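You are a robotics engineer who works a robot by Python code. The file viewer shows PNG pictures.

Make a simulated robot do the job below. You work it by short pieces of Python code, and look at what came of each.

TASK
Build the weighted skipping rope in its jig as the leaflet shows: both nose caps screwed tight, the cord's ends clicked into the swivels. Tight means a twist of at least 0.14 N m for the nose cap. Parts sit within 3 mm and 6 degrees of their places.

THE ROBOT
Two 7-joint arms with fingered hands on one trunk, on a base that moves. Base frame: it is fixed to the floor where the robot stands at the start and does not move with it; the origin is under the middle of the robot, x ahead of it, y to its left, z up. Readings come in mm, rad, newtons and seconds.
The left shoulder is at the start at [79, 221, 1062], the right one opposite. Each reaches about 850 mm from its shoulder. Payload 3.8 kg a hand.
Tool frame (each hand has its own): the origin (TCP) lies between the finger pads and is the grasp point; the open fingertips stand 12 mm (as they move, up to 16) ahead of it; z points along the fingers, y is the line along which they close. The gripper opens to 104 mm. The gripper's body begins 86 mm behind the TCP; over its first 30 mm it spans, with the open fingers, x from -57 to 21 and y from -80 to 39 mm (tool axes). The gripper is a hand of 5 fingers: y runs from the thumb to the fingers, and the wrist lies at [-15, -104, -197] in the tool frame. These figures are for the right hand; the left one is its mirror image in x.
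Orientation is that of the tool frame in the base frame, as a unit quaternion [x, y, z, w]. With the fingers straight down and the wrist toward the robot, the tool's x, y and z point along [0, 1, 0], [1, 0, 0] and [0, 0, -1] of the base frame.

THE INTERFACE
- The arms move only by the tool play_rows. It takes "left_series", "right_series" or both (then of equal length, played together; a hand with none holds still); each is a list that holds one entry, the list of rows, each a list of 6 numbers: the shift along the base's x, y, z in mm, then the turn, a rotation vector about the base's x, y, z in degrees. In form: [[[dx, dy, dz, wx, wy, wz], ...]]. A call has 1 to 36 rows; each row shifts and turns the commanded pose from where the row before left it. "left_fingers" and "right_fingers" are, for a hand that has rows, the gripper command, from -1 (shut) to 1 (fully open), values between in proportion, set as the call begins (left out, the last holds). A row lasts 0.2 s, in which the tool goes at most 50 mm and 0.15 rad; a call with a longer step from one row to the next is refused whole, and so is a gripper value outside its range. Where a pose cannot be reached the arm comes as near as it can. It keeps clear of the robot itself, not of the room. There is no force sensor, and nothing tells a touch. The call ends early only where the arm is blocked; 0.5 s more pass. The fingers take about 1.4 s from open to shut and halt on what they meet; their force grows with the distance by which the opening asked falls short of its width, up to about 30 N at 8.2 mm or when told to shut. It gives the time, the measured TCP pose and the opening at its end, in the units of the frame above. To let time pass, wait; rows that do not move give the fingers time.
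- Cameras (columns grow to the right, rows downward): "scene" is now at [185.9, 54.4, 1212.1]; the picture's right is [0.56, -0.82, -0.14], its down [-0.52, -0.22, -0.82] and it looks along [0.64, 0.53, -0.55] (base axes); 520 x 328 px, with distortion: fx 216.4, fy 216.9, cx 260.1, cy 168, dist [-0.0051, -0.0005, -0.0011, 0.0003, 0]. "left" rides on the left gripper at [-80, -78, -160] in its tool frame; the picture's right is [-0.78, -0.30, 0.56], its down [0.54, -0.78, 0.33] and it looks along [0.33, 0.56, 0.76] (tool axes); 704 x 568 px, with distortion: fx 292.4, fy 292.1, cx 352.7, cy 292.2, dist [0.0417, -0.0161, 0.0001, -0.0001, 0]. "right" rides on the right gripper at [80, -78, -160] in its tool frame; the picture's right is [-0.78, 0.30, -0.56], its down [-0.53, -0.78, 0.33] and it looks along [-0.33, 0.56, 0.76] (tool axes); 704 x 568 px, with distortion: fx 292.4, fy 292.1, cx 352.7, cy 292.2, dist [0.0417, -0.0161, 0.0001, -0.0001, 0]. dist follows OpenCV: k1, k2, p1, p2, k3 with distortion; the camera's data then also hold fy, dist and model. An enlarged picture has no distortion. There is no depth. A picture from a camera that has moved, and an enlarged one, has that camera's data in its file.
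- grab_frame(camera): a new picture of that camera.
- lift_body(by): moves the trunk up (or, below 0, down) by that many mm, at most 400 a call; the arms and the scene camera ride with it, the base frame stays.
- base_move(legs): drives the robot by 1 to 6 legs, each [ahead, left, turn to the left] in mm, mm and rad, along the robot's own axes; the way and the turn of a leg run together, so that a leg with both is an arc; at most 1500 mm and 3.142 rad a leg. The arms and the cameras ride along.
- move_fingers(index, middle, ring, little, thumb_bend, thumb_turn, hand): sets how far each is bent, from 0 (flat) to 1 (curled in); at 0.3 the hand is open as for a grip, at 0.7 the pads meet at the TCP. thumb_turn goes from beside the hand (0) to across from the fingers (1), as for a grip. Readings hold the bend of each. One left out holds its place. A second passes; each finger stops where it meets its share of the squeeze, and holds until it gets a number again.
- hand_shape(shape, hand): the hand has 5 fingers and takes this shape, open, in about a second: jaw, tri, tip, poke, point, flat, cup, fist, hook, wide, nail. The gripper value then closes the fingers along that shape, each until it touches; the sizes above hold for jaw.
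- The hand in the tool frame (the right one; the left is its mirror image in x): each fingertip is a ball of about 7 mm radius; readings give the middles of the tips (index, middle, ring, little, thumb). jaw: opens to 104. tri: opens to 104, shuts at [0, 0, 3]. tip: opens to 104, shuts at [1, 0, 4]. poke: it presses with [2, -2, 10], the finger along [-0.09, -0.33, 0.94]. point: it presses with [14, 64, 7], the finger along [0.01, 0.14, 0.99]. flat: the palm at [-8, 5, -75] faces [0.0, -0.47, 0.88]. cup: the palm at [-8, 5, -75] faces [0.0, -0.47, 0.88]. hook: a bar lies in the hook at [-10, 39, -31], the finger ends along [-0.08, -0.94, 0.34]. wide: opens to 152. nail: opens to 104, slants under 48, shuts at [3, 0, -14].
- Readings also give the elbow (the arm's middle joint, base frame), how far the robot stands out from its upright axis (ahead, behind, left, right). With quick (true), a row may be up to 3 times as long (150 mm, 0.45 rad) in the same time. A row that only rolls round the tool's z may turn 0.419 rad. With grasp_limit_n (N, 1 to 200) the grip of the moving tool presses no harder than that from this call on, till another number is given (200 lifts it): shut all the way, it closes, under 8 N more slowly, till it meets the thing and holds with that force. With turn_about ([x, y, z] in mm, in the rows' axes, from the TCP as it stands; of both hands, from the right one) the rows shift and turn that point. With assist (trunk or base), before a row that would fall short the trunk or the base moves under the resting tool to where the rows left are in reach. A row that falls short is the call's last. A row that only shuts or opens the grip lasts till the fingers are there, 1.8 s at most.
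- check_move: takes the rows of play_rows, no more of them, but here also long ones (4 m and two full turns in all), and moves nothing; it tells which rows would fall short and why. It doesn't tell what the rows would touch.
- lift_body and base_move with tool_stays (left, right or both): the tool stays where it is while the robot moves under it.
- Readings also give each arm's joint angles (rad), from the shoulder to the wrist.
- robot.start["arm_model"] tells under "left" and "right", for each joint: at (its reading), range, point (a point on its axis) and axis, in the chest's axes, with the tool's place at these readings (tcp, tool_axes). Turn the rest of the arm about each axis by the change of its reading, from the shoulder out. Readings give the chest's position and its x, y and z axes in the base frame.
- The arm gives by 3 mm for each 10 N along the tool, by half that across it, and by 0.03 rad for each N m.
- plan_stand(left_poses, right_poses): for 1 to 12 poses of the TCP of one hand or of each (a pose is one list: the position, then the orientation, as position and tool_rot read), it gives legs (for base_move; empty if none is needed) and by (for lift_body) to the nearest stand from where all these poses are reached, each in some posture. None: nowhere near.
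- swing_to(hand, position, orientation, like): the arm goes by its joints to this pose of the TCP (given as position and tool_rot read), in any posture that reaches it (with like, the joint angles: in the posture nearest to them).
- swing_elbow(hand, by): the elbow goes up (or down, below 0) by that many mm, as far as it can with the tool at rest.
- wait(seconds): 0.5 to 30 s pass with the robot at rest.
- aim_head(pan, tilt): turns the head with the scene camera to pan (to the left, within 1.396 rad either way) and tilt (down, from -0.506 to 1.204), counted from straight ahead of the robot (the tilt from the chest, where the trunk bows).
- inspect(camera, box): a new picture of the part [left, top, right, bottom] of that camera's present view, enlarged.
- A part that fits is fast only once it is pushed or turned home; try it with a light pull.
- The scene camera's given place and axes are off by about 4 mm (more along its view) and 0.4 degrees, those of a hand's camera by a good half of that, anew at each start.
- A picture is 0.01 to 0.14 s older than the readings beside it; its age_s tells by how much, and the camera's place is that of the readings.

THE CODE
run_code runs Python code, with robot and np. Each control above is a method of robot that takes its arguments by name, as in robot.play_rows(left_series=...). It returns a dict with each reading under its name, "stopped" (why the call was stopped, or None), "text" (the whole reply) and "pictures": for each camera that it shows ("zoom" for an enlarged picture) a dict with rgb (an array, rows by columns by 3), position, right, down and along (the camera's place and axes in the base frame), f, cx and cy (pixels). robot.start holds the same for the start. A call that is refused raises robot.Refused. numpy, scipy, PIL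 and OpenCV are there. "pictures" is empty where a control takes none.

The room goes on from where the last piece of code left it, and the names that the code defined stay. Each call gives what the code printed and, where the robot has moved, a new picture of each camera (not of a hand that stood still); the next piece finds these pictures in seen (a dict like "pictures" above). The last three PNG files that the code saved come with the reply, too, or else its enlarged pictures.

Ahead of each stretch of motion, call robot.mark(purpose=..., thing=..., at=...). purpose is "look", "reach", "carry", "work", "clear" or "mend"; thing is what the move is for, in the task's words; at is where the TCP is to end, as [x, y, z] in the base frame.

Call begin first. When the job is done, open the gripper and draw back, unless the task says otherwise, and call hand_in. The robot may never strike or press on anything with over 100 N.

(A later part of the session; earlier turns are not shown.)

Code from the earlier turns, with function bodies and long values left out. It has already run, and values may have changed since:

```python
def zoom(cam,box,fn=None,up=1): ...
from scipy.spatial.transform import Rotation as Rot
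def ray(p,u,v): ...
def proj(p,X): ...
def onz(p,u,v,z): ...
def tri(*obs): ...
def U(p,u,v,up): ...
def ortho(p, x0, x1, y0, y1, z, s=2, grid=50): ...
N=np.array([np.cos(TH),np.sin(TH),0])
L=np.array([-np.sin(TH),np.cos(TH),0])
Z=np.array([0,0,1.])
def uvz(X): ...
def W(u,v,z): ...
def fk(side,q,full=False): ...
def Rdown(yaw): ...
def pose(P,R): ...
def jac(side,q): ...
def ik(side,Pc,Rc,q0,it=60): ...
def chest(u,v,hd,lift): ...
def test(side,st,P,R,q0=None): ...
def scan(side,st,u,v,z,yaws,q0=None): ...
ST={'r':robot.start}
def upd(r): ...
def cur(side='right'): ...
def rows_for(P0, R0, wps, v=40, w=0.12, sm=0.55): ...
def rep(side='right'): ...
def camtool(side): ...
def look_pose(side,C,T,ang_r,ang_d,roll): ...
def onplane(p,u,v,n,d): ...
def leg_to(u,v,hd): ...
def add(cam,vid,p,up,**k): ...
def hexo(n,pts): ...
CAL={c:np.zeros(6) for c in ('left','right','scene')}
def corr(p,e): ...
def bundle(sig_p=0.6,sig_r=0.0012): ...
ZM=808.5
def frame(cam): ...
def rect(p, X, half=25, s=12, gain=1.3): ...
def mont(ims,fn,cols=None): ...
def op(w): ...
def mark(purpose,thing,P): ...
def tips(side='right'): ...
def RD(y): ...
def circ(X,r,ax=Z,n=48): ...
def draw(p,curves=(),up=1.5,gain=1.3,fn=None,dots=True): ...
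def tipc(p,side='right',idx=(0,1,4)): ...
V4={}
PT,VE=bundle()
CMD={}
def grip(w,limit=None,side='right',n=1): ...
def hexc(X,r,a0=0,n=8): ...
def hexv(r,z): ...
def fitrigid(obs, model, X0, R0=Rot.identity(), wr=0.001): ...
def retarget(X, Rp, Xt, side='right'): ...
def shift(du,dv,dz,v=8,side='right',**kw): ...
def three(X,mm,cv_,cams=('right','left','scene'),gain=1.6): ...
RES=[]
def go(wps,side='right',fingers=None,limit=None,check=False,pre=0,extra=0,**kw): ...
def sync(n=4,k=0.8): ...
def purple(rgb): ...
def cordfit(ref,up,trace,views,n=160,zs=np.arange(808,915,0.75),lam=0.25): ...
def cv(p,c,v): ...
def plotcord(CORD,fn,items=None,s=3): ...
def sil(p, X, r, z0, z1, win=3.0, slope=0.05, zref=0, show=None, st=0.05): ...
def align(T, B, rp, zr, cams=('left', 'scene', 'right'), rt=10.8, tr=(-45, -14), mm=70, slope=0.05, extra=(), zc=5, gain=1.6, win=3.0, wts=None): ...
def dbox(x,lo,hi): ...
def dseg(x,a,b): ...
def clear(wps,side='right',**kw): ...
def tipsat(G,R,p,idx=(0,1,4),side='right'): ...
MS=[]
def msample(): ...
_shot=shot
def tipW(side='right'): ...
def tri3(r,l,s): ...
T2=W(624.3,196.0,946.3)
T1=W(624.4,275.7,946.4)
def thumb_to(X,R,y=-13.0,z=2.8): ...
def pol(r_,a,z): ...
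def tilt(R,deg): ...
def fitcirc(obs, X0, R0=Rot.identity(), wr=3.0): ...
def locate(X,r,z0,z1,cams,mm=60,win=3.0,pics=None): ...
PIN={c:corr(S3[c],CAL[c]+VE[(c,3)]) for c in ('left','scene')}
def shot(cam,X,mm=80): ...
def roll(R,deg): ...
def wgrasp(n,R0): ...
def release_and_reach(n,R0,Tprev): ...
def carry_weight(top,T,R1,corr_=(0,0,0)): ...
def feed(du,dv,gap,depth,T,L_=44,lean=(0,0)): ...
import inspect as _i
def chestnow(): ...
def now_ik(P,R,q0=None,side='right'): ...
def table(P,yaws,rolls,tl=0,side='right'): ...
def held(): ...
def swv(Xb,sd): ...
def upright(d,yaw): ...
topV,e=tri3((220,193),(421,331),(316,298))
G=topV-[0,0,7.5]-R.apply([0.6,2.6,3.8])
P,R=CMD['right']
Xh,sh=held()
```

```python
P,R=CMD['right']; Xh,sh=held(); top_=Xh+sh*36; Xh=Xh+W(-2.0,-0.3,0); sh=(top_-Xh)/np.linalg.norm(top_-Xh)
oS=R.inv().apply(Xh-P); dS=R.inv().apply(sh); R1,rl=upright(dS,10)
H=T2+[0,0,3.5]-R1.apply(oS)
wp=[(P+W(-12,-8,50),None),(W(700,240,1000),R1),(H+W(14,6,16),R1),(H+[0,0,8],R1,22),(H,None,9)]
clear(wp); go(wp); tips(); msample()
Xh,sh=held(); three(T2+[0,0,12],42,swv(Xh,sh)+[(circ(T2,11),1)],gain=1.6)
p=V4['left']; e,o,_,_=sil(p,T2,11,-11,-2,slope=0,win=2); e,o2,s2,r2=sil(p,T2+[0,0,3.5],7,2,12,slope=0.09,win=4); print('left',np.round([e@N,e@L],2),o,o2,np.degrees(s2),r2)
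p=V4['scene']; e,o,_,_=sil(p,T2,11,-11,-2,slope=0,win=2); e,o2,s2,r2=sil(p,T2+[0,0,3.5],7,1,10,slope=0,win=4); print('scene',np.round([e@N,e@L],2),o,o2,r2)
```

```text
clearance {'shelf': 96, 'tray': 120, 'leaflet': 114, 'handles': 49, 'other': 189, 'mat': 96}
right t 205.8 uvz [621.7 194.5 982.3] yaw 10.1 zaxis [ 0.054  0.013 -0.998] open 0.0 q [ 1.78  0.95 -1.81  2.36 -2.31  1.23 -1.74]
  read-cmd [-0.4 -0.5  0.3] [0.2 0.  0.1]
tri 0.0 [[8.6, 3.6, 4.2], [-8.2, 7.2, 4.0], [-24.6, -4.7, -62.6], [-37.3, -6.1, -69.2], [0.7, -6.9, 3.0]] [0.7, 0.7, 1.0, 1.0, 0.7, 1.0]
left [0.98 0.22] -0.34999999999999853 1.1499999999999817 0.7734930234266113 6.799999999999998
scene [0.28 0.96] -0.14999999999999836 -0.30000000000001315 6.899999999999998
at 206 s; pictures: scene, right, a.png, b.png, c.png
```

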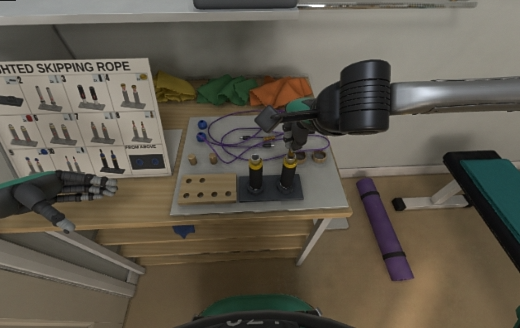

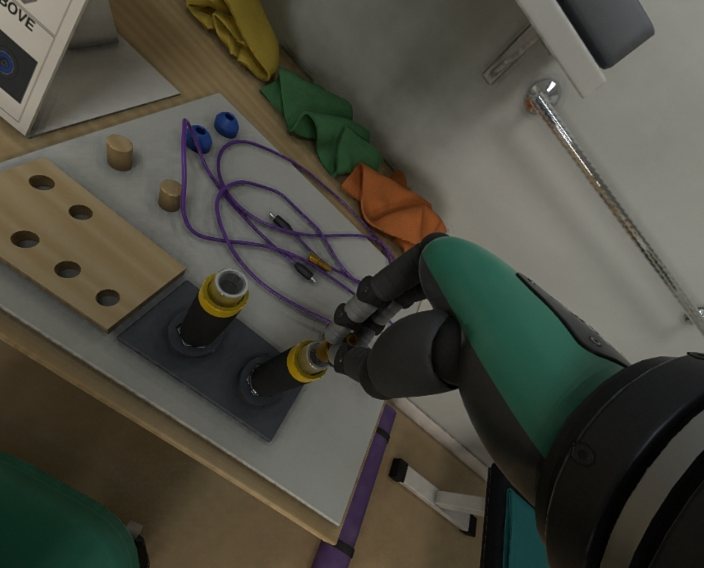

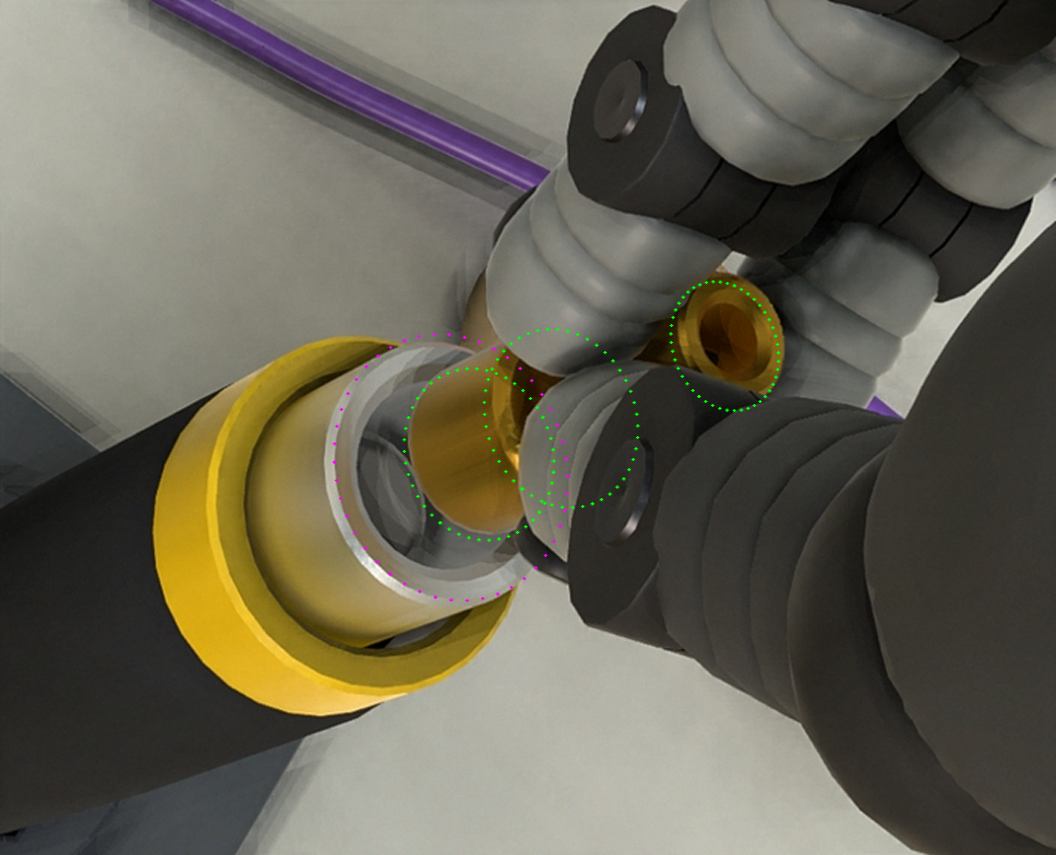

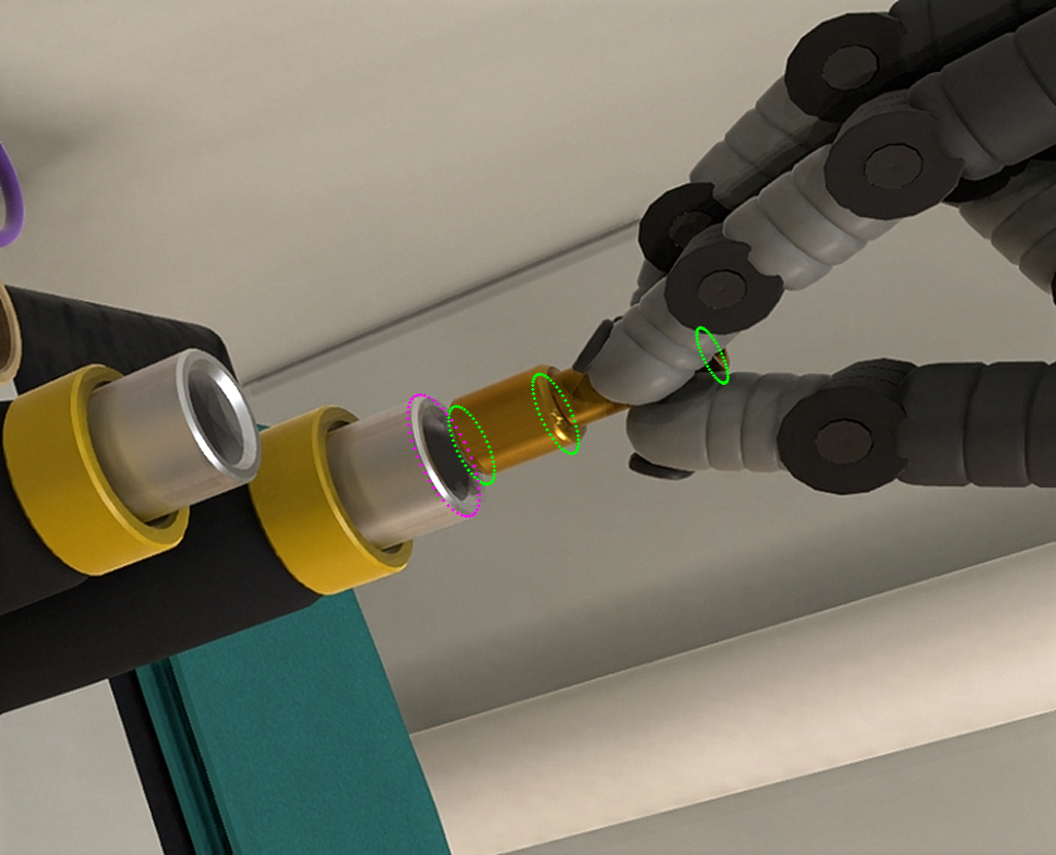

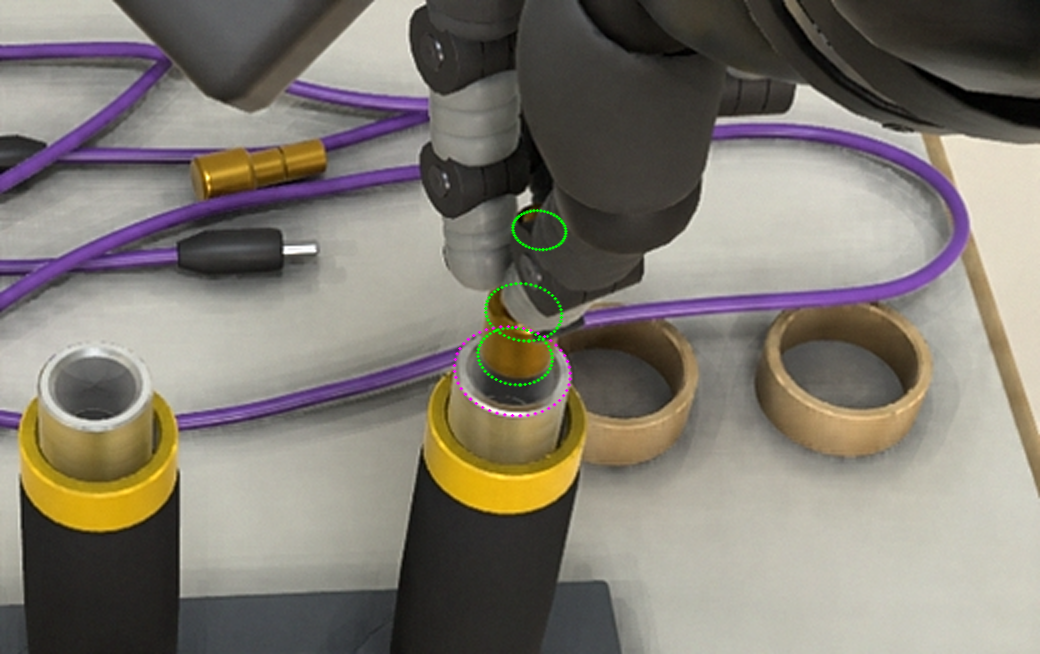

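```python
feed(-1.6,0.5,3.5,12,T2,L_=36,lean=(0.8,0))
```

```text
right t 207.1 uvz [619.7 195.6 968.2] yaw 10.1 zaxis [ 0.051  0.013 -0.999] open 0.0 q [ 1.75  0.94 -1.84  2.36 -2.37  1.22 -1.71]
  read-cmd [-0.5  0.1  1.7] [0.16 0.16 0.1 ]
at 207 s; pictures: scene, right, a.png
```

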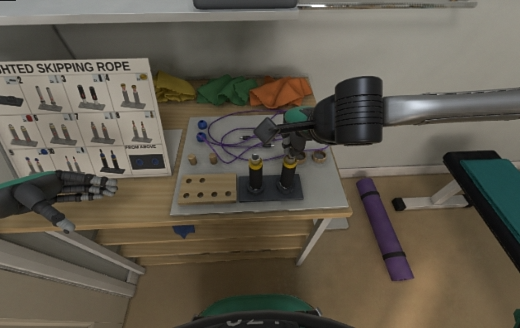

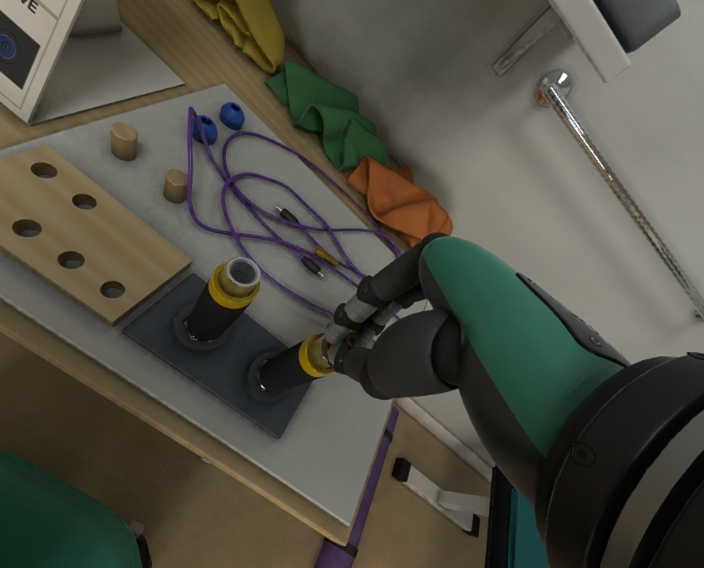

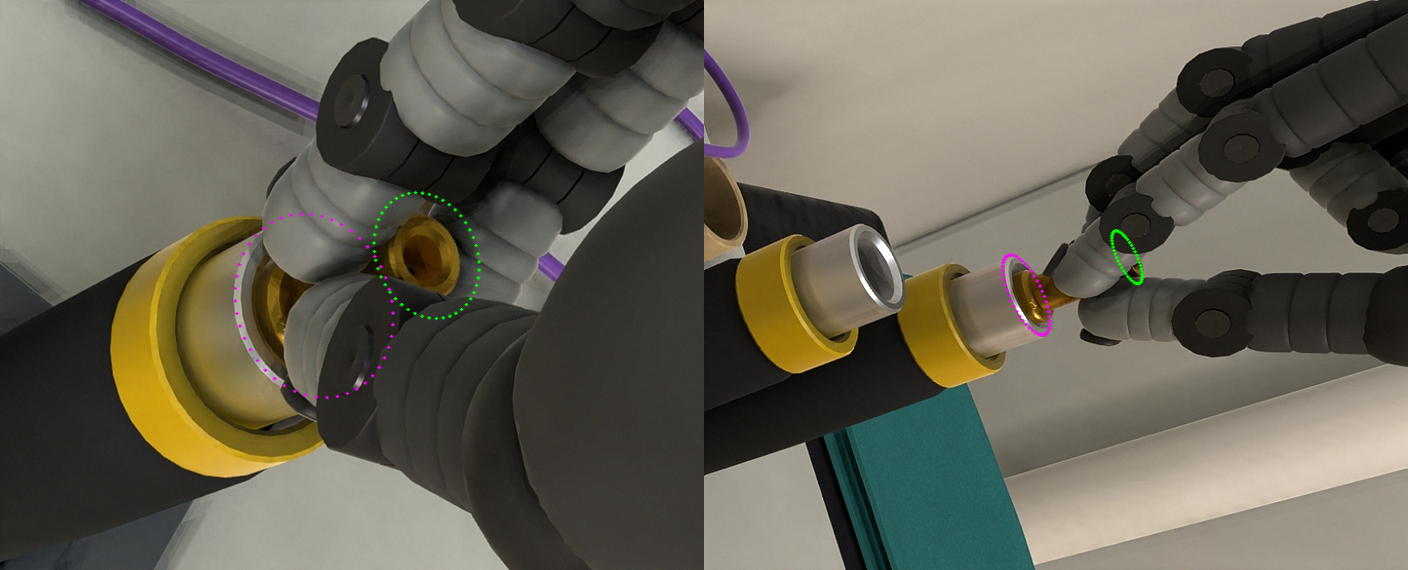

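```python
three(W(800,222,ZM+8),50,[],gain=1.7)
```

```text
at 207 s; pictures: a.png, b.png, c.png
```

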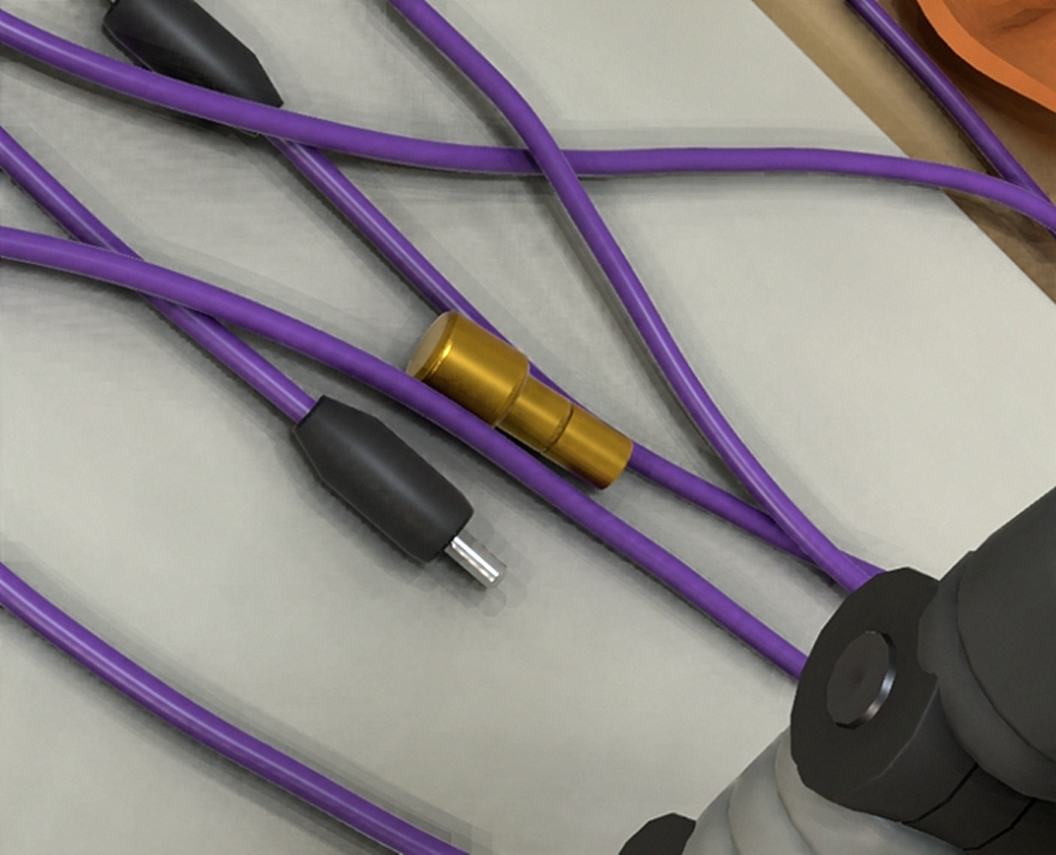

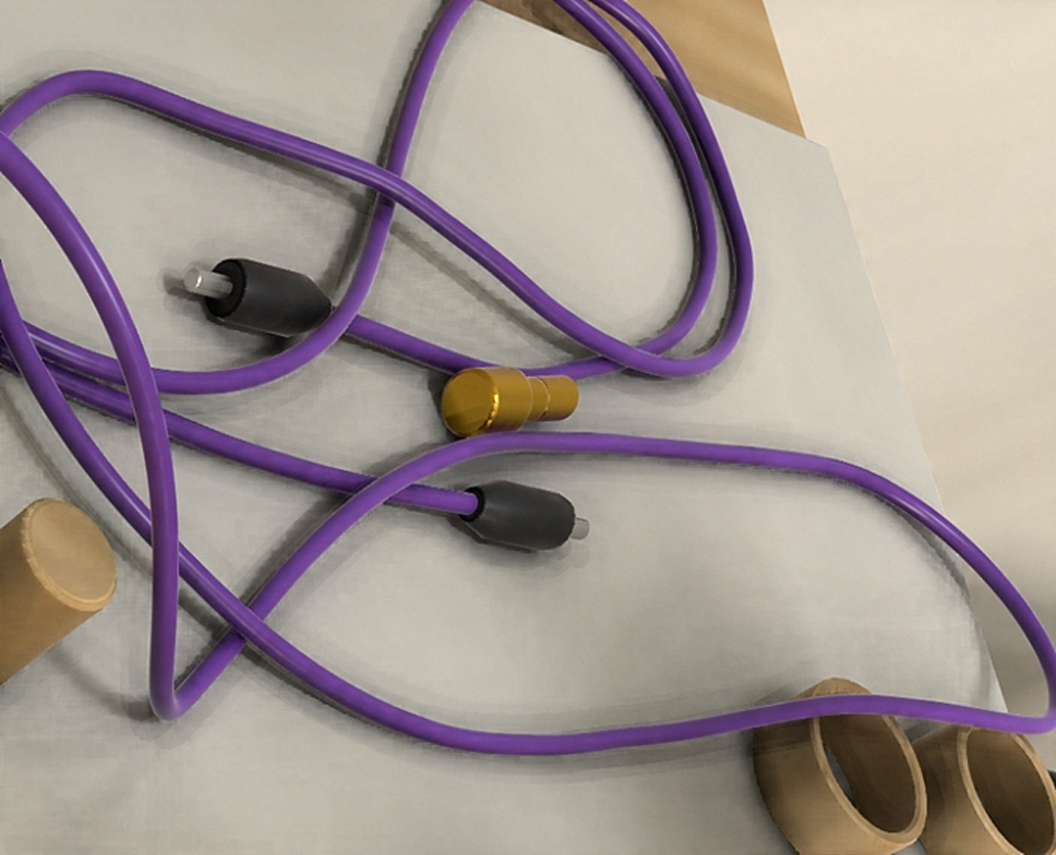

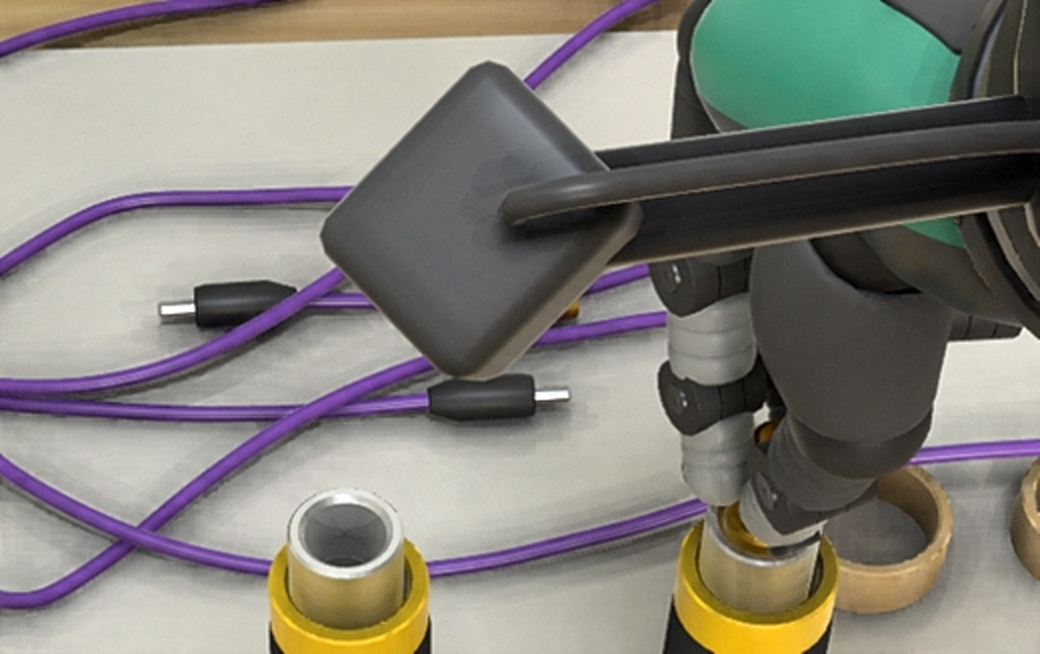

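```python
pr,pl,ps=V4['right'],V4['left'],V4['scene']
Xb,e1=tri(U(pr,429,346,1.5),U(pl,467,402,1.5)); Xt,e2=tri(U(pr,617,465,1.5),U(pl,562,397,1.5))
print(uvz(Xb)-[0,0,ZM],e1,uvz(Xt)-[0,0,ZM],e2,np.linalg.norm(Xt-Xb))
zs=np.arange(808,830,0.4)
for nm,tr in (('C',[(250,315),(350,360),(440,410),(530,468),(620,530),(720,604),(800,665)]),('lead',[(300,155),(380,240),(430,292),(560,398),(650,464),(720,500),(770,527)]),('B',[(560,180),(610,270),(660,355),(720,440),(790,522),(850,578)])):
    print(nm,np.round([uvz(x)-[0,0,ZM] for x in cordfit(pr,1.5,tr,[pl],n=8,zs=zs)],1).tolist())
for nm,a,b in (('E2 pin',(497,574),(585,528)),('E2 rear',(308,412),(474,501)),('E1 rear',(272,120),(330,316))):
    X,e=tri(U(pr,*a,1.5),U(pl,*b,1.5)); print(nm,uvz(X)-[0,0,ZM],e)
def table(P,yaws,rolls,tl=0,side='right',q0=None):
    print('roll\\yaw',' '.join('%5d'%y for y in yaws))
    for rl in rolls:
        o=[]
        for y in yaws:
            q=q0
            for f in (0.3,0.65,1): q,m,_=now_ik(P,roll(tilt(RD(y*f),tl*f),rl*f),q,side)
            o.append('%5.2f'%m if m>-0.005 else '    -')
        print('%7d '%rl,' '.join(o))
print('right at T1'); table(T1+[0,0,15],[-20,0,20,40,60,80],[-90,-80,-70,-60,70,90])
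print('left at V1'); table(W(805,222,815),[-30,-15,0,12,30],[-20,0,20],side='left')
print('left at T1'); table(T1+[0,0,15],[-60,-40,-20,0,20,40],[-90,-80,-60,0],side='left')
print('left at caps'); table(PT['C1'],[-30,-15,0,15,30,45],[-15,0,15],side='left')
```

```text
[801.4 240.3   7.4] [0.0, 0.0] [809.7 205.7   7.9] [0.1, 0.1] 35.55699649857957
C [[780.7, 263.1, 8.3], [786.9, 250.2, 7.9], [792.2, 236.6, 7.1], [796.2, 222.5, 6.7], [799.2, 207.9, 6.7], [802.1, 192.9, 6.3], [804.6, 177.4, 5.9], [807.0, 161.6, 5.5]]
lead [[814.5, 274.0, 5.1], [814.2, 261.1, 4.3], [813.2, 247.9, 3.9], [814.8, 234.4, 2.7], [818.4, 220.4, 0.7], [819.9, 206.3, 1.1], [823.8, 192.1, 1.5], [828.1, 177.7, 2.7]]
B [[841.8, 241.8, 13.9], [836.9, 231.2, 13.9], [832.4, 220.6, 13.5], [829.4, 209.8, 12.3], [826.9, 198.6, 11.5], [825.3, 187.2, 10.7], [824.9, 175.3, 9.9], [825.9, 163.1, 9.1]]
E2 pin [776.1 210.8   7.8] [0.0, 0.0]
E2 rear [775.7 247.6   7.3] [0.4, 0.4]
E1 rear [812.4 280.4   8.5] [0.2, 0.2]
right at T1
roll\yaw   -20     0    20    40    60    80
    -90      -     -     -  0.00  0.01     -
    -80      -     -  0.01  0.10  0.08     -
    -70      -  0.01  0.11  0.22  0.13     -
    -60   0.01  0.10  0.21  0.34  0.13     -
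     70   0.15  0.34  0.22     -     -     -
     90   0.36  0.51  0.05     -     -     -
left at V1
roll\yaw   -30   -15     0    12    30
    -20   0.60  0.65  0.64  0.60  0.50
      0   0.56  0.52  0.45  0.37  0.21
     20   0.44  0.32  0.15     -     -
left at T1
roll\yaw   -60   -40   -20     0    20    40
    -90   0.46  0.74  0.75  0.51  0.37  0.35
    -80   0.53  0.80  0.66  0.42  0.28  0.27
    -60   0.71  0.80  0.51  0.28  0.16  0.17
      0   0.47  0.39  0.37  0.41  0.49  0.42
left at caps
roll\yaw   -30   -15     0    15    30    45
    -15   0.51  0.84  0.90  0.89  0.85  0.78
      0   0.84  0.86  0.84  0.79  0.70  0.59
     15   0.87  0.82  0.74  0.62  0.44     -
at 207 s; pictures: none, as the robot has not moved
```

```python
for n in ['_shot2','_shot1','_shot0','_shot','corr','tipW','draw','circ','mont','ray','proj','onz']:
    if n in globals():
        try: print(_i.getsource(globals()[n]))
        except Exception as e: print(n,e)
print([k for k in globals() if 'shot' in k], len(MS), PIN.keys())
m=np.array([x[0] for x in MS]); print(m.mean(0),m.std(0)); print(np.mean([x[1] for x in MS],0))
print(rep('left'), ST['r']['left_elbow'] if 'left_elbow' in ST['r'] else [k for k in ST['r']])
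```

```text
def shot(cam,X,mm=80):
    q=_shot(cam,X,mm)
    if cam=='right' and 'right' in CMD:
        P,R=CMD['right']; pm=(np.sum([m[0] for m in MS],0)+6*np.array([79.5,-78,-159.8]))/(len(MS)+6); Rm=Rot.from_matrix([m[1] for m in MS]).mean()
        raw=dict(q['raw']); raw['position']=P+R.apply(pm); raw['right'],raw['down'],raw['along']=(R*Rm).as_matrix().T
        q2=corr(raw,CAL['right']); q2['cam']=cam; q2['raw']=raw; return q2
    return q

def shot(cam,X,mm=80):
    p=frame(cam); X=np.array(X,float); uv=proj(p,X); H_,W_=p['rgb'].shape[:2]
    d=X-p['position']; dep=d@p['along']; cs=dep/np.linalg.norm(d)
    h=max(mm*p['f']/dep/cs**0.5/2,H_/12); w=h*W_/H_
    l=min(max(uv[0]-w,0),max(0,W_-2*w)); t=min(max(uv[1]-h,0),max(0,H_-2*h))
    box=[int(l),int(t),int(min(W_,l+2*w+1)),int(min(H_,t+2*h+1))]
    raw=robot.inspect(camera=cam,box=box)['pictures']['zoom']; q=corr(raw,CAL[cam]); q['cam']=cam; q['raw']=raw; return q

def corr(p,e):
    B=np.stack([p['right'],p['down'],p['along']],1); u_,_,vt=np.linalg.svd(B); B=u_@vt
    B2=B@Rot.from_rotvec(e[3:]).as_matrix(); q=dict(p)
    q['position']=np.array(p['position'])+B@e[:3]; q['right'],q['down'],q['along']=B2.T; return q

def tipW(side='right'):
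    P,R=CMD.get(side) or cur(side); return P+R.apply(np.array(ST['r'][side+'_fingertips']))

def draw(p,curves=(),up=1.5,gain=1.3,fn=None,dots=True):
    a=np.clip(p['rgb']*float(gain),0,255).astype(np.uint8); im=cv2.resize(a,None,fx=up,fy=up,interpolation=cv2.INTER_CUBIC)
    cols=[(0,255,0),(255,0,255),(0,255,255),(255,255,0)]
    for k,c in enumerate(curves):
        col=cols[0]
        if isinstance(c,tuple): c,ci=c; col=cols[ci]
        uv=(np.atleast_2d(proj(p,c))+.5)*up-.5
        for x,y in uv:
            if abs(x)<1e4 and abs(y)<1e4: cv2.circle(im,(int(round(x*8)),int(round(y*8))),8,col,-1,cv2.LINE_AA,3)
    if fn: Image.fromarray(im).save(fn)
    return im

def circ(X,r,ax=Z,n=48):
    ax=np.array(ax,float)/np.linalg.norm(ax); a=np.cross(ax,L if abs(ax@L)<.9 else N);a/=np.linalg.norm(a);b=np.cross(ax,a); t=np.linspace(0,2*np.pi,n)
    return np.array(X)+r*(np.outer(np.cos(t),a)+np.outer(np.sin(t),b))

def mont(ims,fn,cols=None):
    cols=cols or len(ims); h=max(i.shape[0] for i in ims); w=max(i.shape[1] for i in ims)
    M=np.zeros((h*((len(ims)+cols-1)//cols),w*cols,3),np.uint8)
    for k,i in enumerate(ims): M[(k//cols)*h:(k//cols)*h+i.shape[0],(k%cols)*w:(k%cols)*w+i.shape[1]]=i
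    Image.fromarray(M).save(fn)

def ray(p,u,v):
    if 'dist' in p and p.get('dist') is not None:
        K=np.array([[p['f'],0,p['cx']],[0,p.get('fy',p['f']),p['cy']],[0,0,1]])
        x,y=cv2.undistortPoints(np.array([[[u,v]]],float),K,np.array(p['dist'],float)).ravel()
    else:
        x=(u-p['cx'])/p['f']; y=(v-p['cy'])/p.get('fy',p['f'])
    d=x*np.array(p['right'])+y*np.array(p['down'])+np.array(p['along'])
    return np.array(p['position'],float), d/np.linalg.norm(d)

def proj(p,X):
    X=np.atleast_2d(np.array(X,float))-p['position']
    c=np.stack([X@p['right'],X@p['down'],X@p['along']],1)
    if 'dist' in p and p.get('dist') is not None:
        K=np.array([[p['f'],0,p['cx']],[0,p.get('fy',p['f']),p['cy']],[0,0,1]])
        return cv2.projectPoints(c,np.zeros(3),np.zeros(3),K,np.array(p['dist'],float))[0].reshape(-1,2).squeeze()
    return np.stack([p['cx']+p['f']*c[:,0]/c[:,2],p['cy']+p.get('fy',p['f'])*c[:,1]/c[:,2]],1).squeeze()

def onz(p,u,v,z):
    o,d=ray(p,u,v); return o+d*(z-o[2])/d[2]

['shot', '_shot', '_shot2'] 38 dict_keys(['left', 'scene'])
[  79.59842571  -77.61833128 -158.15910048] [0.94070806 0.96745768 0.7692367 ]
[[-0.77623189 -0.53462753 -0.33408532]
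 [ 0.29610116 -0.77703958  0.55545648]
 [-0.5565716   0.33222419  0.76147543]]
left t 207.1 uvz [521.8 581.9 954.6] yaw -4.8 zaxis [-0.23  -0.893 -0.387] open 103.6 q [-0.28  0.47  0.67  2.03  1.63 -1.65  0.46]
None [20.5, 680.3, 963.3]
at 207 s; pictures: none, as the robot has not moved
```

```python
MSS={'right':MS,'left':[]}; RESS={'right':RES,'left':[]}
def msample(side='right'):
    p=robot.grab_frame(camera=side)['pictures'][side]; P,R=cur(side); M=R.as_matrix()
    MSS[side].append((M.T@(p['position']-P),M.T@np.stack([p['right'],p['down'],p['along']],1)))
def campose(side,P,R):
    ms=MSS[side]; nom=np.array([79.5 if side=='right' else -79.5,-78,-159.8])
    pm=(np.sum([m[0] for m in ms],0)+6*nom)/(len(ms)+6); Rm=Rot.from_matrix([m[1] for m in ms]).mean()
    return P+R.apply(pm),(R*Rm).as_matrix().T
def shot(cam,X,mm=80):
    q=_shot(cam,X,mm)
    if cam in PIN:
        for k in ('position','right','down','along'): q[k]=PIN[cam][k]
    elif cam in CMD:
        raw=dict(q['raw']); raw['position'],(raw['right'],raw['down'],raw['along'])=campose(cam,*CMD[cam])
        q=corr(raw,CAL[cam]); q['cam']=cam; q['raw']=raw
    return q
def sync(n=4,k=0.8,side='right'):
    R_=RESS[side]
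    if not R_: return
    e=np.mean(R_[-n:],0)*k; P,R=CMD[side]; CMD[side]=(P+e[:3],Rot.from_rotvec(e[3:])*R)
    R_[:]=[x-e for x in R_[-n:]]; print('sync',side,uvz(e[:3]),np.degrees(e[3:]).round(2))
def _after(side,wps,R0,r):
    rep(side); R=[w[1] for w in wps if w[1] is not None]; R=R[-1] if R else R0
    CMD[side]=(np.array(wps[-1][0],float),R); PIN.pop(side,None)
    if r.get('stopped'): CMD.pop(side); RESS[side].clear()
    else:
        P,Rm=cur(side); e=P-CMD[side][0]; er=(Rm*R.inv()).as_rotvec(); RESS[side].append(np.r_[e,er]); print('  read-cmd',uvz(e),np.degrees(er).round(2))
def go(wps,side='right',fingers=None,limit=None,check=False,pre=0,extra=0,**kw):
    P0,R0=CMD.get(side) or cur(side)
    rows=[[0.]*6]*pre+rows_for(P0,R0,wps,**kw)+[[0.]*6]*extra
    if check:
        t=robot.check_move(**{side+'_series':[rows]})['text']; print(len(rows),'rows:',t.split('\n')[0] if 'every row' in t else t); return
    a={side+'_series':[rows]}
    if fingers is not None: a[side+'_fingers']=fingers
    if limit is not None: a['grasp_limit_n']=limit
    r=upd(robot.play_rows(**a)); _after(side,wps,R0,r); return r
def go2(wl,wr,fl=None,fr=None,prel=0,prer=0,check=False,limit=None,**kw):
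    S={s:(CMD.get(s) or cur(s)) for s in ('left','right')}; z=[[0.]*6]
    a=z*prel+rows_for(*S['left'],wl,**kw); b=z*prer+rows_for(*S['right'],wr,**kw); n=max(len(a),len(b)); a+=z*(n-len(a)); b+=z*(n-len(b))
    A=dict(left_series=[a],right_series=[b])
    if check:
        t=robot.check_move(**A)['text']; print(n,'rows:',t.split('\n')[0] if 'every row' in t else t); return
    if fl is not None: A['left_fingers']=fl
    if fr is not None: A['right_fingers']=fr
    if limit is not None: A['grasp_limit_n']=limit
    r=upd(robot.play_rows(**A)); _after('left',wl,S['left'][1],r); _after('right',wr,S['right'][1],r); return r
for _ in range(2): msample('left')
print(MSS['left'][0])
def view(side,P,R,pts):
    c,(r_,d_,a_)=campose(side,P,R); out={}
    for n,X in pts.items():
        x=X-c; out[n]=(int(352+292*x@r_/(x@a_)),int(292+292*x@d_/(x@a_)),int(np.linalg.norm(x)))
    return uvz(c),out
pts={'V1':Xb,'T1':T1+[0,0,15],'T2':T2+[0,0,15],'E1':PT['E1p'],'C1':PT['C1'],'C2':PT['C2']}
for (u,v,z),y,rl in [((560,-20,950),5,65),((600,-20,930),10,60),((620,-20,930),0,65),((600,-10,920),-10,70),((640,0,920),-5,60)]:
    R=roll(RD(y),rl); q=None
    for f in (.5,1): q,m,ps=now_ik(W(u,v,z),roll(RD(y*f),rl*f),q)
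    print((u,v,z),y,rl,'margin %.2f'%m,*view('right',W(u,v,z),R,pts))
```

```text
(array([ -80.54162951,  -78.49234902, -159.81419543]), array([[-0.77461266,  0.53665007,  0.33481606],
       [-0.29708492, -0.77607803,  0.55632652],
       [ 0.55838468,  0.33135828,  0.76053465]]))
(560, -20, 950) 5 65 margin -0.12 [ 492.2 -136.3 1089.1] {'V1': (319, 255, 558), 'T1': (186, 276, 451), 'T2': (217, 274, 379), 'E1': (293, 254, 620), 'C1': (267, 235, 743), 'C2': (254, 252, 712)}
(600, -20, 930) 10 60 margin -0.90 [ 540.4 -129.4 1078.1] {'V1': (306, 247, 522), 'T1': (150, 260, 429), 'T2': (181, 264, 355), 'E1': (280, 241, 586), 'C1': (255, 215, 709), 'C2': (240, 233, 681)}
(620, -20, 930) 0 65 margin -1.01 [ 542.3 -129.9 1069.1] {'V1': (286, 283, 517), 'T1': (123, 321, 427), 'T2': (155, 320, 352), 'E1': (259, 282, 581), 'C1': (231, 260, 706), 'C2': (218, 280, 678)}
(600, -10, 920) -10 70 margin -0.19 [ 502.4 -116.3 1049. ] {'V1': (280, 300, 520), 'T1': (119, 351, 419), 'T2': (154, 338, 346), 'E1': (252, 306, 583), 'C1': (221, 292, 708), 'C2': (210, 313, 677)}
(640, 0, 920) -5 60 margin -1.00 [ 554.1  -90.2 1068.1] {'V1': (262, 289, 483), 'T1': (66, 339, 387), 'T2': (111, 338, 313), 'E1': (230, 288, 545), 'C1': (196, 264, 668), 'C2': (181, 286, 639)}
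at 207 s; pictures: none, as the robot has not moved
```

```python
def path_ik(side,wps,q=None,start=None,step=2):
    P,R=start or CMD.get(side) or cur(side); q=np.array(ST['r'][side+'_joint angles']) if q is None else q; mm=9
    r=ST['r']; c=np.array(r['chest position']); A=np.array(r['chest axes']).T; rows=rows_for(P,R,wps)
    for i,row in enumerate(rows):
        P=P+row[:3]; R=Rot.from_rotvec(row[3:],degrees=True)*R
        if i%step==0 or i==len(rows)-1:
            q,m,ps=ik(side,A.T@(P-c),A.T@R.as_matrix(),q,it=22); mm=min(mm,m)
    return q,mm,m,[uvz(c+A@p_) for p_ in ps]
def free_px(x,y): return 40<x<670 and 30<y<540 and not (x>305 and y>205)
res=[]
import itertools,time
t0=time.time()
for (u,v,z),y,rl in itertools.product([(600,-20,940),(660,-20,930),(700,-10,920),(640,-60,930)],[-10,10,30,50],[15,30,45,60]):
    R=roll(RD(y),rl); c,o=view('right',W(u,v,z),R,pts)
    if not all(free_px(*o[k][:2]) for k in ('V1','T1','T2')): continue
    q,mm,m,ps=path_ik('right',[(W(624,190,1000),None),(W(u,v,z),R)],step=3)
    print((u,v,z),y,rl,'margin %.2f %.2f'%(mm,m),c,o['V1'],o['T1'],o['T2'])
print(time.time()-t0)
```

```text
(600, -20, 940) -10 60 margin -0.10 -0.10 [ 506.6 -102.4 1088.1] (257, 291, 527) (87, 338, 415) (135, 330, 344)
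(600, -20, 940) 10 30 margin -0.12 -0.12 [ 525.3  -43.6 1117. ] (252, 193, 497) (46, 145, 368) (117, 180, 302)
(600, -20, 940) 10 45 margin -0.31 -0.31 [ 533.2  -88.4 1108.3] (279, 226, 515) (105, 216, 403) (152, 231, 332)
(600, -20, 940) 30 30 margin -0.63 -0.63 [ 537.9  -67.7 1117. ] (325, 187, 504) (166, 109, 386) (206, 147, 318)
(600, -20, 940) 50 15 margin -0.84 -0.84 [ 522.6  -56.4 1113.6] (377, 187, 504) (272, 49, 379) (295, 102, 311)
(600, -20, 940) 50 30 margin -0.80 -0.80 [ 557.9  -86.1 1117. ] (394, 196, 506) (268, 96, 399) (288, 134, 328)
(600, -20, 940) 50 45 margin -0.61 -0.60 [ 592.8 -115.3 1108.3] (414, 201, 505) (273, 137, 418) (289, 164, 345)
(600, -20, 940) 50 60 margin -0.54 -0.54 [ 624.7 -142.1 1088.1] (435, 202, 501) (286, 171, 436) (297, 190, 361)
(660, -20, 930) 10 60 margin -0.50 -0.18 [ 600.4 -129.4 1078.1] (288, 272, 495) (109, 299, 422) (136, 310, 346)
(660, -20, 930) 30 30 margin -0.50 -0.43 [ 597.9  -67.7 1107. ] (294, 196, 470) (92, 114, 373) (129, 158, 302)
(660, -20, 930) 50 30 margin -0.75 -0.75 [ 617.9  -86.1 1107. ] (362, 198, 474) (207, 90, 390) (220, 131, 317)
(700, -10, 920) 10 60 margin -0.22 -0.22 [ 640.4 -119.4 1068.1] (275, 287, 467) (70, 325, 409) (93, 343, 333)
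(700, -10, 920) 30 45 margin -0.50 -0.50 [ 660.6  -97.1 1088.3] (298, 231, 455) (92, 199, 395) (110, 231, 321)
(700, -10, 920) 50 30 margin -0.82 -0.82 [ 657.9  -76.1 1097. ] (340, 201, 446) (160, 86, 378) (167, 130, 305)
(640, -60, 930) 10 60 margin -0.78 -0.35 [ 580.4 -169.4 1078.1] (279, 262, 534) (112, 282, 462) (137, 289, 386)
(640, -60, 930) 30 30 margin -0.69 -0.69 [ 577.9 -107.7 1107. ] (289, 178, 505) (100, 90, 412) (135, 128, 340)
(640, -60, 930) 30 45 margin -0.57 -0.57 [ 600.6 -147.1 1098.3] (311, 205, 519) (143, 166, 445) (165, 188, 370)
(640, -60, 930) 50 30 margin -0.84 -0.84 [ 597.9 -126.1 1107. ] (363, 180, 510) (221, 72, 428) (235, 107, 354)
(640, -60, 930) 50 45 margin -0.81 -0.81 [ 632.8 -155.3 1098.3] (380, 192, 514) (234, 127, 452) (243, 152, 377)
(640, -60, 930) 50 60 margin -0.90 -0.90 [ 664.7 -182.1 1078.1] (400, 201, 515) (253, 171, 474) (259, 189, 397)
1.8505916595458984
at 207 s; pictures: none, as the robot has not moved
```

```python
P,R=CMD['right']
for (u,v,z),y,rl in [((600,-20,940),-10,60),((600,-20,940),10,45),((560,-20,950),0,65),((660,-20,930),10,60),((660,-30,900),0,45),((700,-40,880),10,45),((600,20,900),0,70)]:
    R1=roll(RD(y),rl); print((u,v,z),y,rl,view('right',W(u,v,z),R1,pts))
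    rows=rows_for(P,R,[(P+[0,0,28],None,14),(W(u+10,80,985),roll(RD((10+y)/2),rl/2)),(W(u,v,z),R1)])
    print('   ',robot.check_move(right_series=[rows])['text'][:420])
```

```text
(600, -20, 940) -10 60 (array([ 506.6, -102.4, 1088.1]), {'V1': (257, 291, 527), 'T1': (87, 338, 415), 'T2': (135, 330, 344), 'E1': (225, 293, 587), 'C1': (190, 274, 709), 'C2': (176, 295, 678)})
    every row is in reach
right fingertips at the last pose, as now bent (base frame): [[592.0, 124.0, 946.0], [596.0, 115.0, 930.0], [587.0, 48.0, 950.0], [587.0, 37.0, 942.0], [582.0, 118.0, 939.0]]
(600, -20, 940) 10 45 (array([ 533.2,  -88.4, 1108.3]), {'V1': (279, 226, 515), 'T1': (105, 216, 403), 'T2': (152, 231, 332), 'E1': (249, 213, 573), 'C1': (220, 177, 692), 'C2': (201, 194, 662)})
    right hand would fall short: row 9, 10 (row 9: joint 7 at its end (1 is at the shoulder); short by 12.0 mm and 0.035 rad; another posture of the arm reaches the last pose; with assist the robot looks for a place from which the rows are in reach)
right fingertips at the last pose, as now bent (base frame): [[589.0, 126.0, 944.0], [597.0, 115.0, 931.0], [609.0, 56.0, 967.0], [613.0, 44.0, 963.0], [581.0, 116.0, 939.0]]
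(560, -20, 950) 0 65 (array([ 482.3, -129.9, 1089.1]), {'V1': (306, 265, 559), 'T1': (171, 291, 448), 'T2': (205, 286, 377), 'E1': (279, 266, 620), 'C1': (251, 248, 743), 'C2': (239, 265, 711)})
    right hand would fall short: row 12 (row 12: joint 2, 3, 7 at its end (1 is at the shoulder); short by 11.0 mm and 0.052 rad; another posture of the arm reaches the last pose; with assist the robot looks for a place from which the rows are in reach)
right fingertips at the last pose, as now bent (base frame): [[552.0, 115.0, 957.0], [557.0, 108.0, 940.0], [560.0, 40.0, 954.0], [561.0, 29.0, 946.0], [542.0, 108.0, 950
(660, -20, 930) 10 60 (array([ 600.4, -129.4, 1078.1]), {'V1': (288, 272, 495), 'T1': (109, 299, 422), 'T2': (136, 310, 346), 'E1': (262, 264, 561), 'C1': (239, 234, 683), 'C2': (222, 253, 659)})
    right hand would fall short: row 11, 12, 13 (row 11: joint 7 at its end (1 is at the shoulder); short by 17.0 mm and 0.07 rad; another posture of the arm reaches the last pose; with assist the robot looks for a place from which the rows are in reach)
right fingertips at the last pose, as now bent (base frame): [[648.0, 138.0, 936.0], [654.0, 131.0, 920.0], [669.0, 66.0, 940.0], [672.0, 55.0, 932.0], [640.0, 130.0, 92
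(660, -30, 900) 0 45 (array([ 582.3,  -85.7, 1068.3]), {'V1': (209, 248, 466), 'T1': (-70, 266, 379), 'T2': (-8, 280, 304), 'E1': (172, 237, 529), 'C1': (136, 199, 651), 'C2': (112, 220, 624)})
    every row is in reach
right fingertips at the last pose, as now bent (base frame): [[651.0, 129.0, 903.0], [657.0, 118.0, 891.0], [659.0, 58.0, 927.0], [661.0, 45.0, 922.0], [642.0, 121.0, 899.0]]
(700, -40, 880) 10 45 (array([ 633.2, -108.4, 1048.3]), {'V1': (211, 234, 451), 'T1': (-93, 229, 393), 'T2': (-58, 253, 316), 'E1': (180, 219, 518), 'C1': (156, 176, 642), 'C2': (129, 195, 619)})
    right hand would fall short: row 9, 10, 11 (row 9: joint 7 at its end (1 is at the shoulder); short by 21.0 mm and 0.052 rad; another posture of the arm reaches the last pose; with assist the robot looks for a place from which the rows are in reach)
right fingertips at the last pose, as now bent (base frame): [[691.0, 129.0, 884.0], [698.0, 118.0, 871.0], [710.0, 60.0, 907.0], [714.0, 47.0, 903.0], [683.0, 119.0, 879
(600, 20, 900) 0 70 (array([ 522.3, -101.6, 1029. ]), {'V1': (308, 266, 490), 'T1': (142, 302, 396), 'T2': (173, 292, 321), 'E1': (280, 270, 553), 'C1': (252, 253, 680), 'C2': (239, 272, 650)})
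    right hand would fall short: row 12, 13, 14 (row 12: joint 7 at its end (1 is at the shoulder); short by 6.0 mm and 0.035 rad; another posture of the arm reaches the last pose; with assist the robot looks for a place from which the rows are in reach)
right fingertips at the last pose, as now bent (base frame): [[582.0, 162.0, 907.0], [586.0, 157.0, 890.0], [590.0, 88.0, 898.0], [591.0, 78.0, 889.0], [572.0, 156.0, 90
at 207 s; pictures: scene
```

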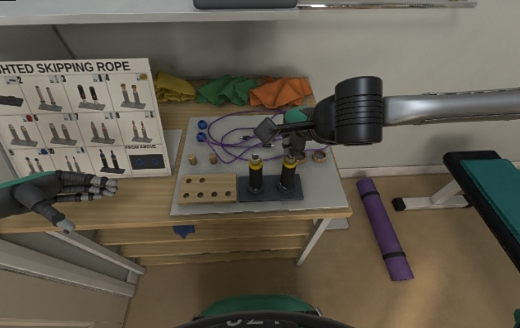

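```python
TOPZ=[947,970]
Pr,Rr=CMD['right']; Pl,Rl=cur('left')
RP=roll(RD(-10),61); PP=W(592,-20,940)
wr=[(Pr+[0,0,26],None,13),(W(606,80,985),roll(RD(0),30)),(PP,RP)]
sd=(Xt-Xb)/np.linalg.norm(Xt-Xb); yawV=np.degrees(np.arctan2(sd@N,-sd@L)); print(yawV)
RL=RD(yawV); Cg=Xb+sd*24; HL=Cg+[0,0,42]
wl=[(W(590,480,990),roll(RD(0),-48)),(W(730,310,975),roll(RD(10),-15)),(HL+[0,0,25],RL),(HL,None,20)]
clear(wr); CMD['left']=(Pl,Rl); clear(wl,side='left')
go2(wl,wr,prel=5,prer=3,check=True)
print([p_.round() for p_ in path_ik('left',wl)[3]])
```

```text
13.56505117707815
clearance {'shelf': 213, 'tray': 228, 'leaflet': 317, 'handles': 15, 'other': 318, 'mat': 96}
clearance {'shelf': 107, 'tray': 132, 'leaflet': 102, 'handles': 38, 'other': -26, 'mat': 73}
21 rows: every row is in reach
[array([ 238.,  440., 1206.]), array([ 238.,  509., 1206.]), array([ 320.,  506., 1175.]), array([ 511.,  471., 1105.]), array([ 588.,  397., 1082.]), array([ 702.,  207., 1056.]), array([ 734.,  215., 1012.])]
at 207 s; pictures: scene
```

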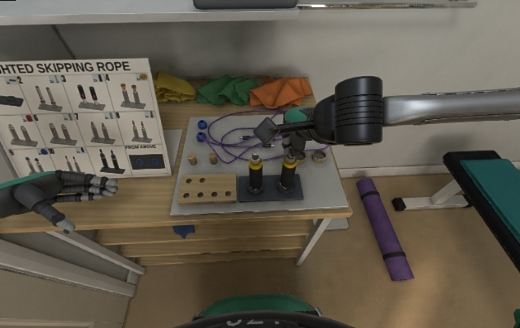

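```python
mark('mend','swivel',HL)
upd(robot.hand_shape(shape='nail',hand='left'))
go2(wl,wr,fl=op(16),fr=op(26),prel=5,prer=3); tips('left'); msample('left'); msample()
X=Cg+[0,0,22]
for c,fn in zip(('left','right','scene'),'abc'):
    p=shot(c,X,50); V4[c]=p; draw(p,swv(Xb,sd)+tipc(p,'left',idx=(0,4)),1.5 if c!='scene' else 2,1.7,fn=fn+'.png')
```

```text
left t 216.0 uvz [805.5 216.1 859.3] yaw 13.4 zaxis [ 0.006  0.003 -1.   ] open 16.4 q [ 1.09 -0.07 -1.13  1.    0.24 -1.37  1.22]
  read-cmd [-1.6 -0.8  1.1] [ 0.23 -0.28 -0.16]
right t 216.0 uvz [591.2 -18.3 939.1] yaw -9.9 zaxis [ 0.148  0.861 -0.487] open 25.9 q [-0.24  2.04 -0.64  2.03 -2.02 -0.7  -1.61]
  read-cmd [-0.8  1.7 -0.9] [-0.15  0.26  0.07]
nail 16.4 [[-2.7, 15.5, -13.9], [8.9, -3.5, -46.9], [24.8, -6.7, -55.3], [36.3, -8.5, -61.5], [-3.7, -16.2, -14.2]] [0.73, 0.93, 0.95, 0.96, 0.5, 1.0]
at 216 s; pictures: scene, right, left, a.png, b.png, c.png
```

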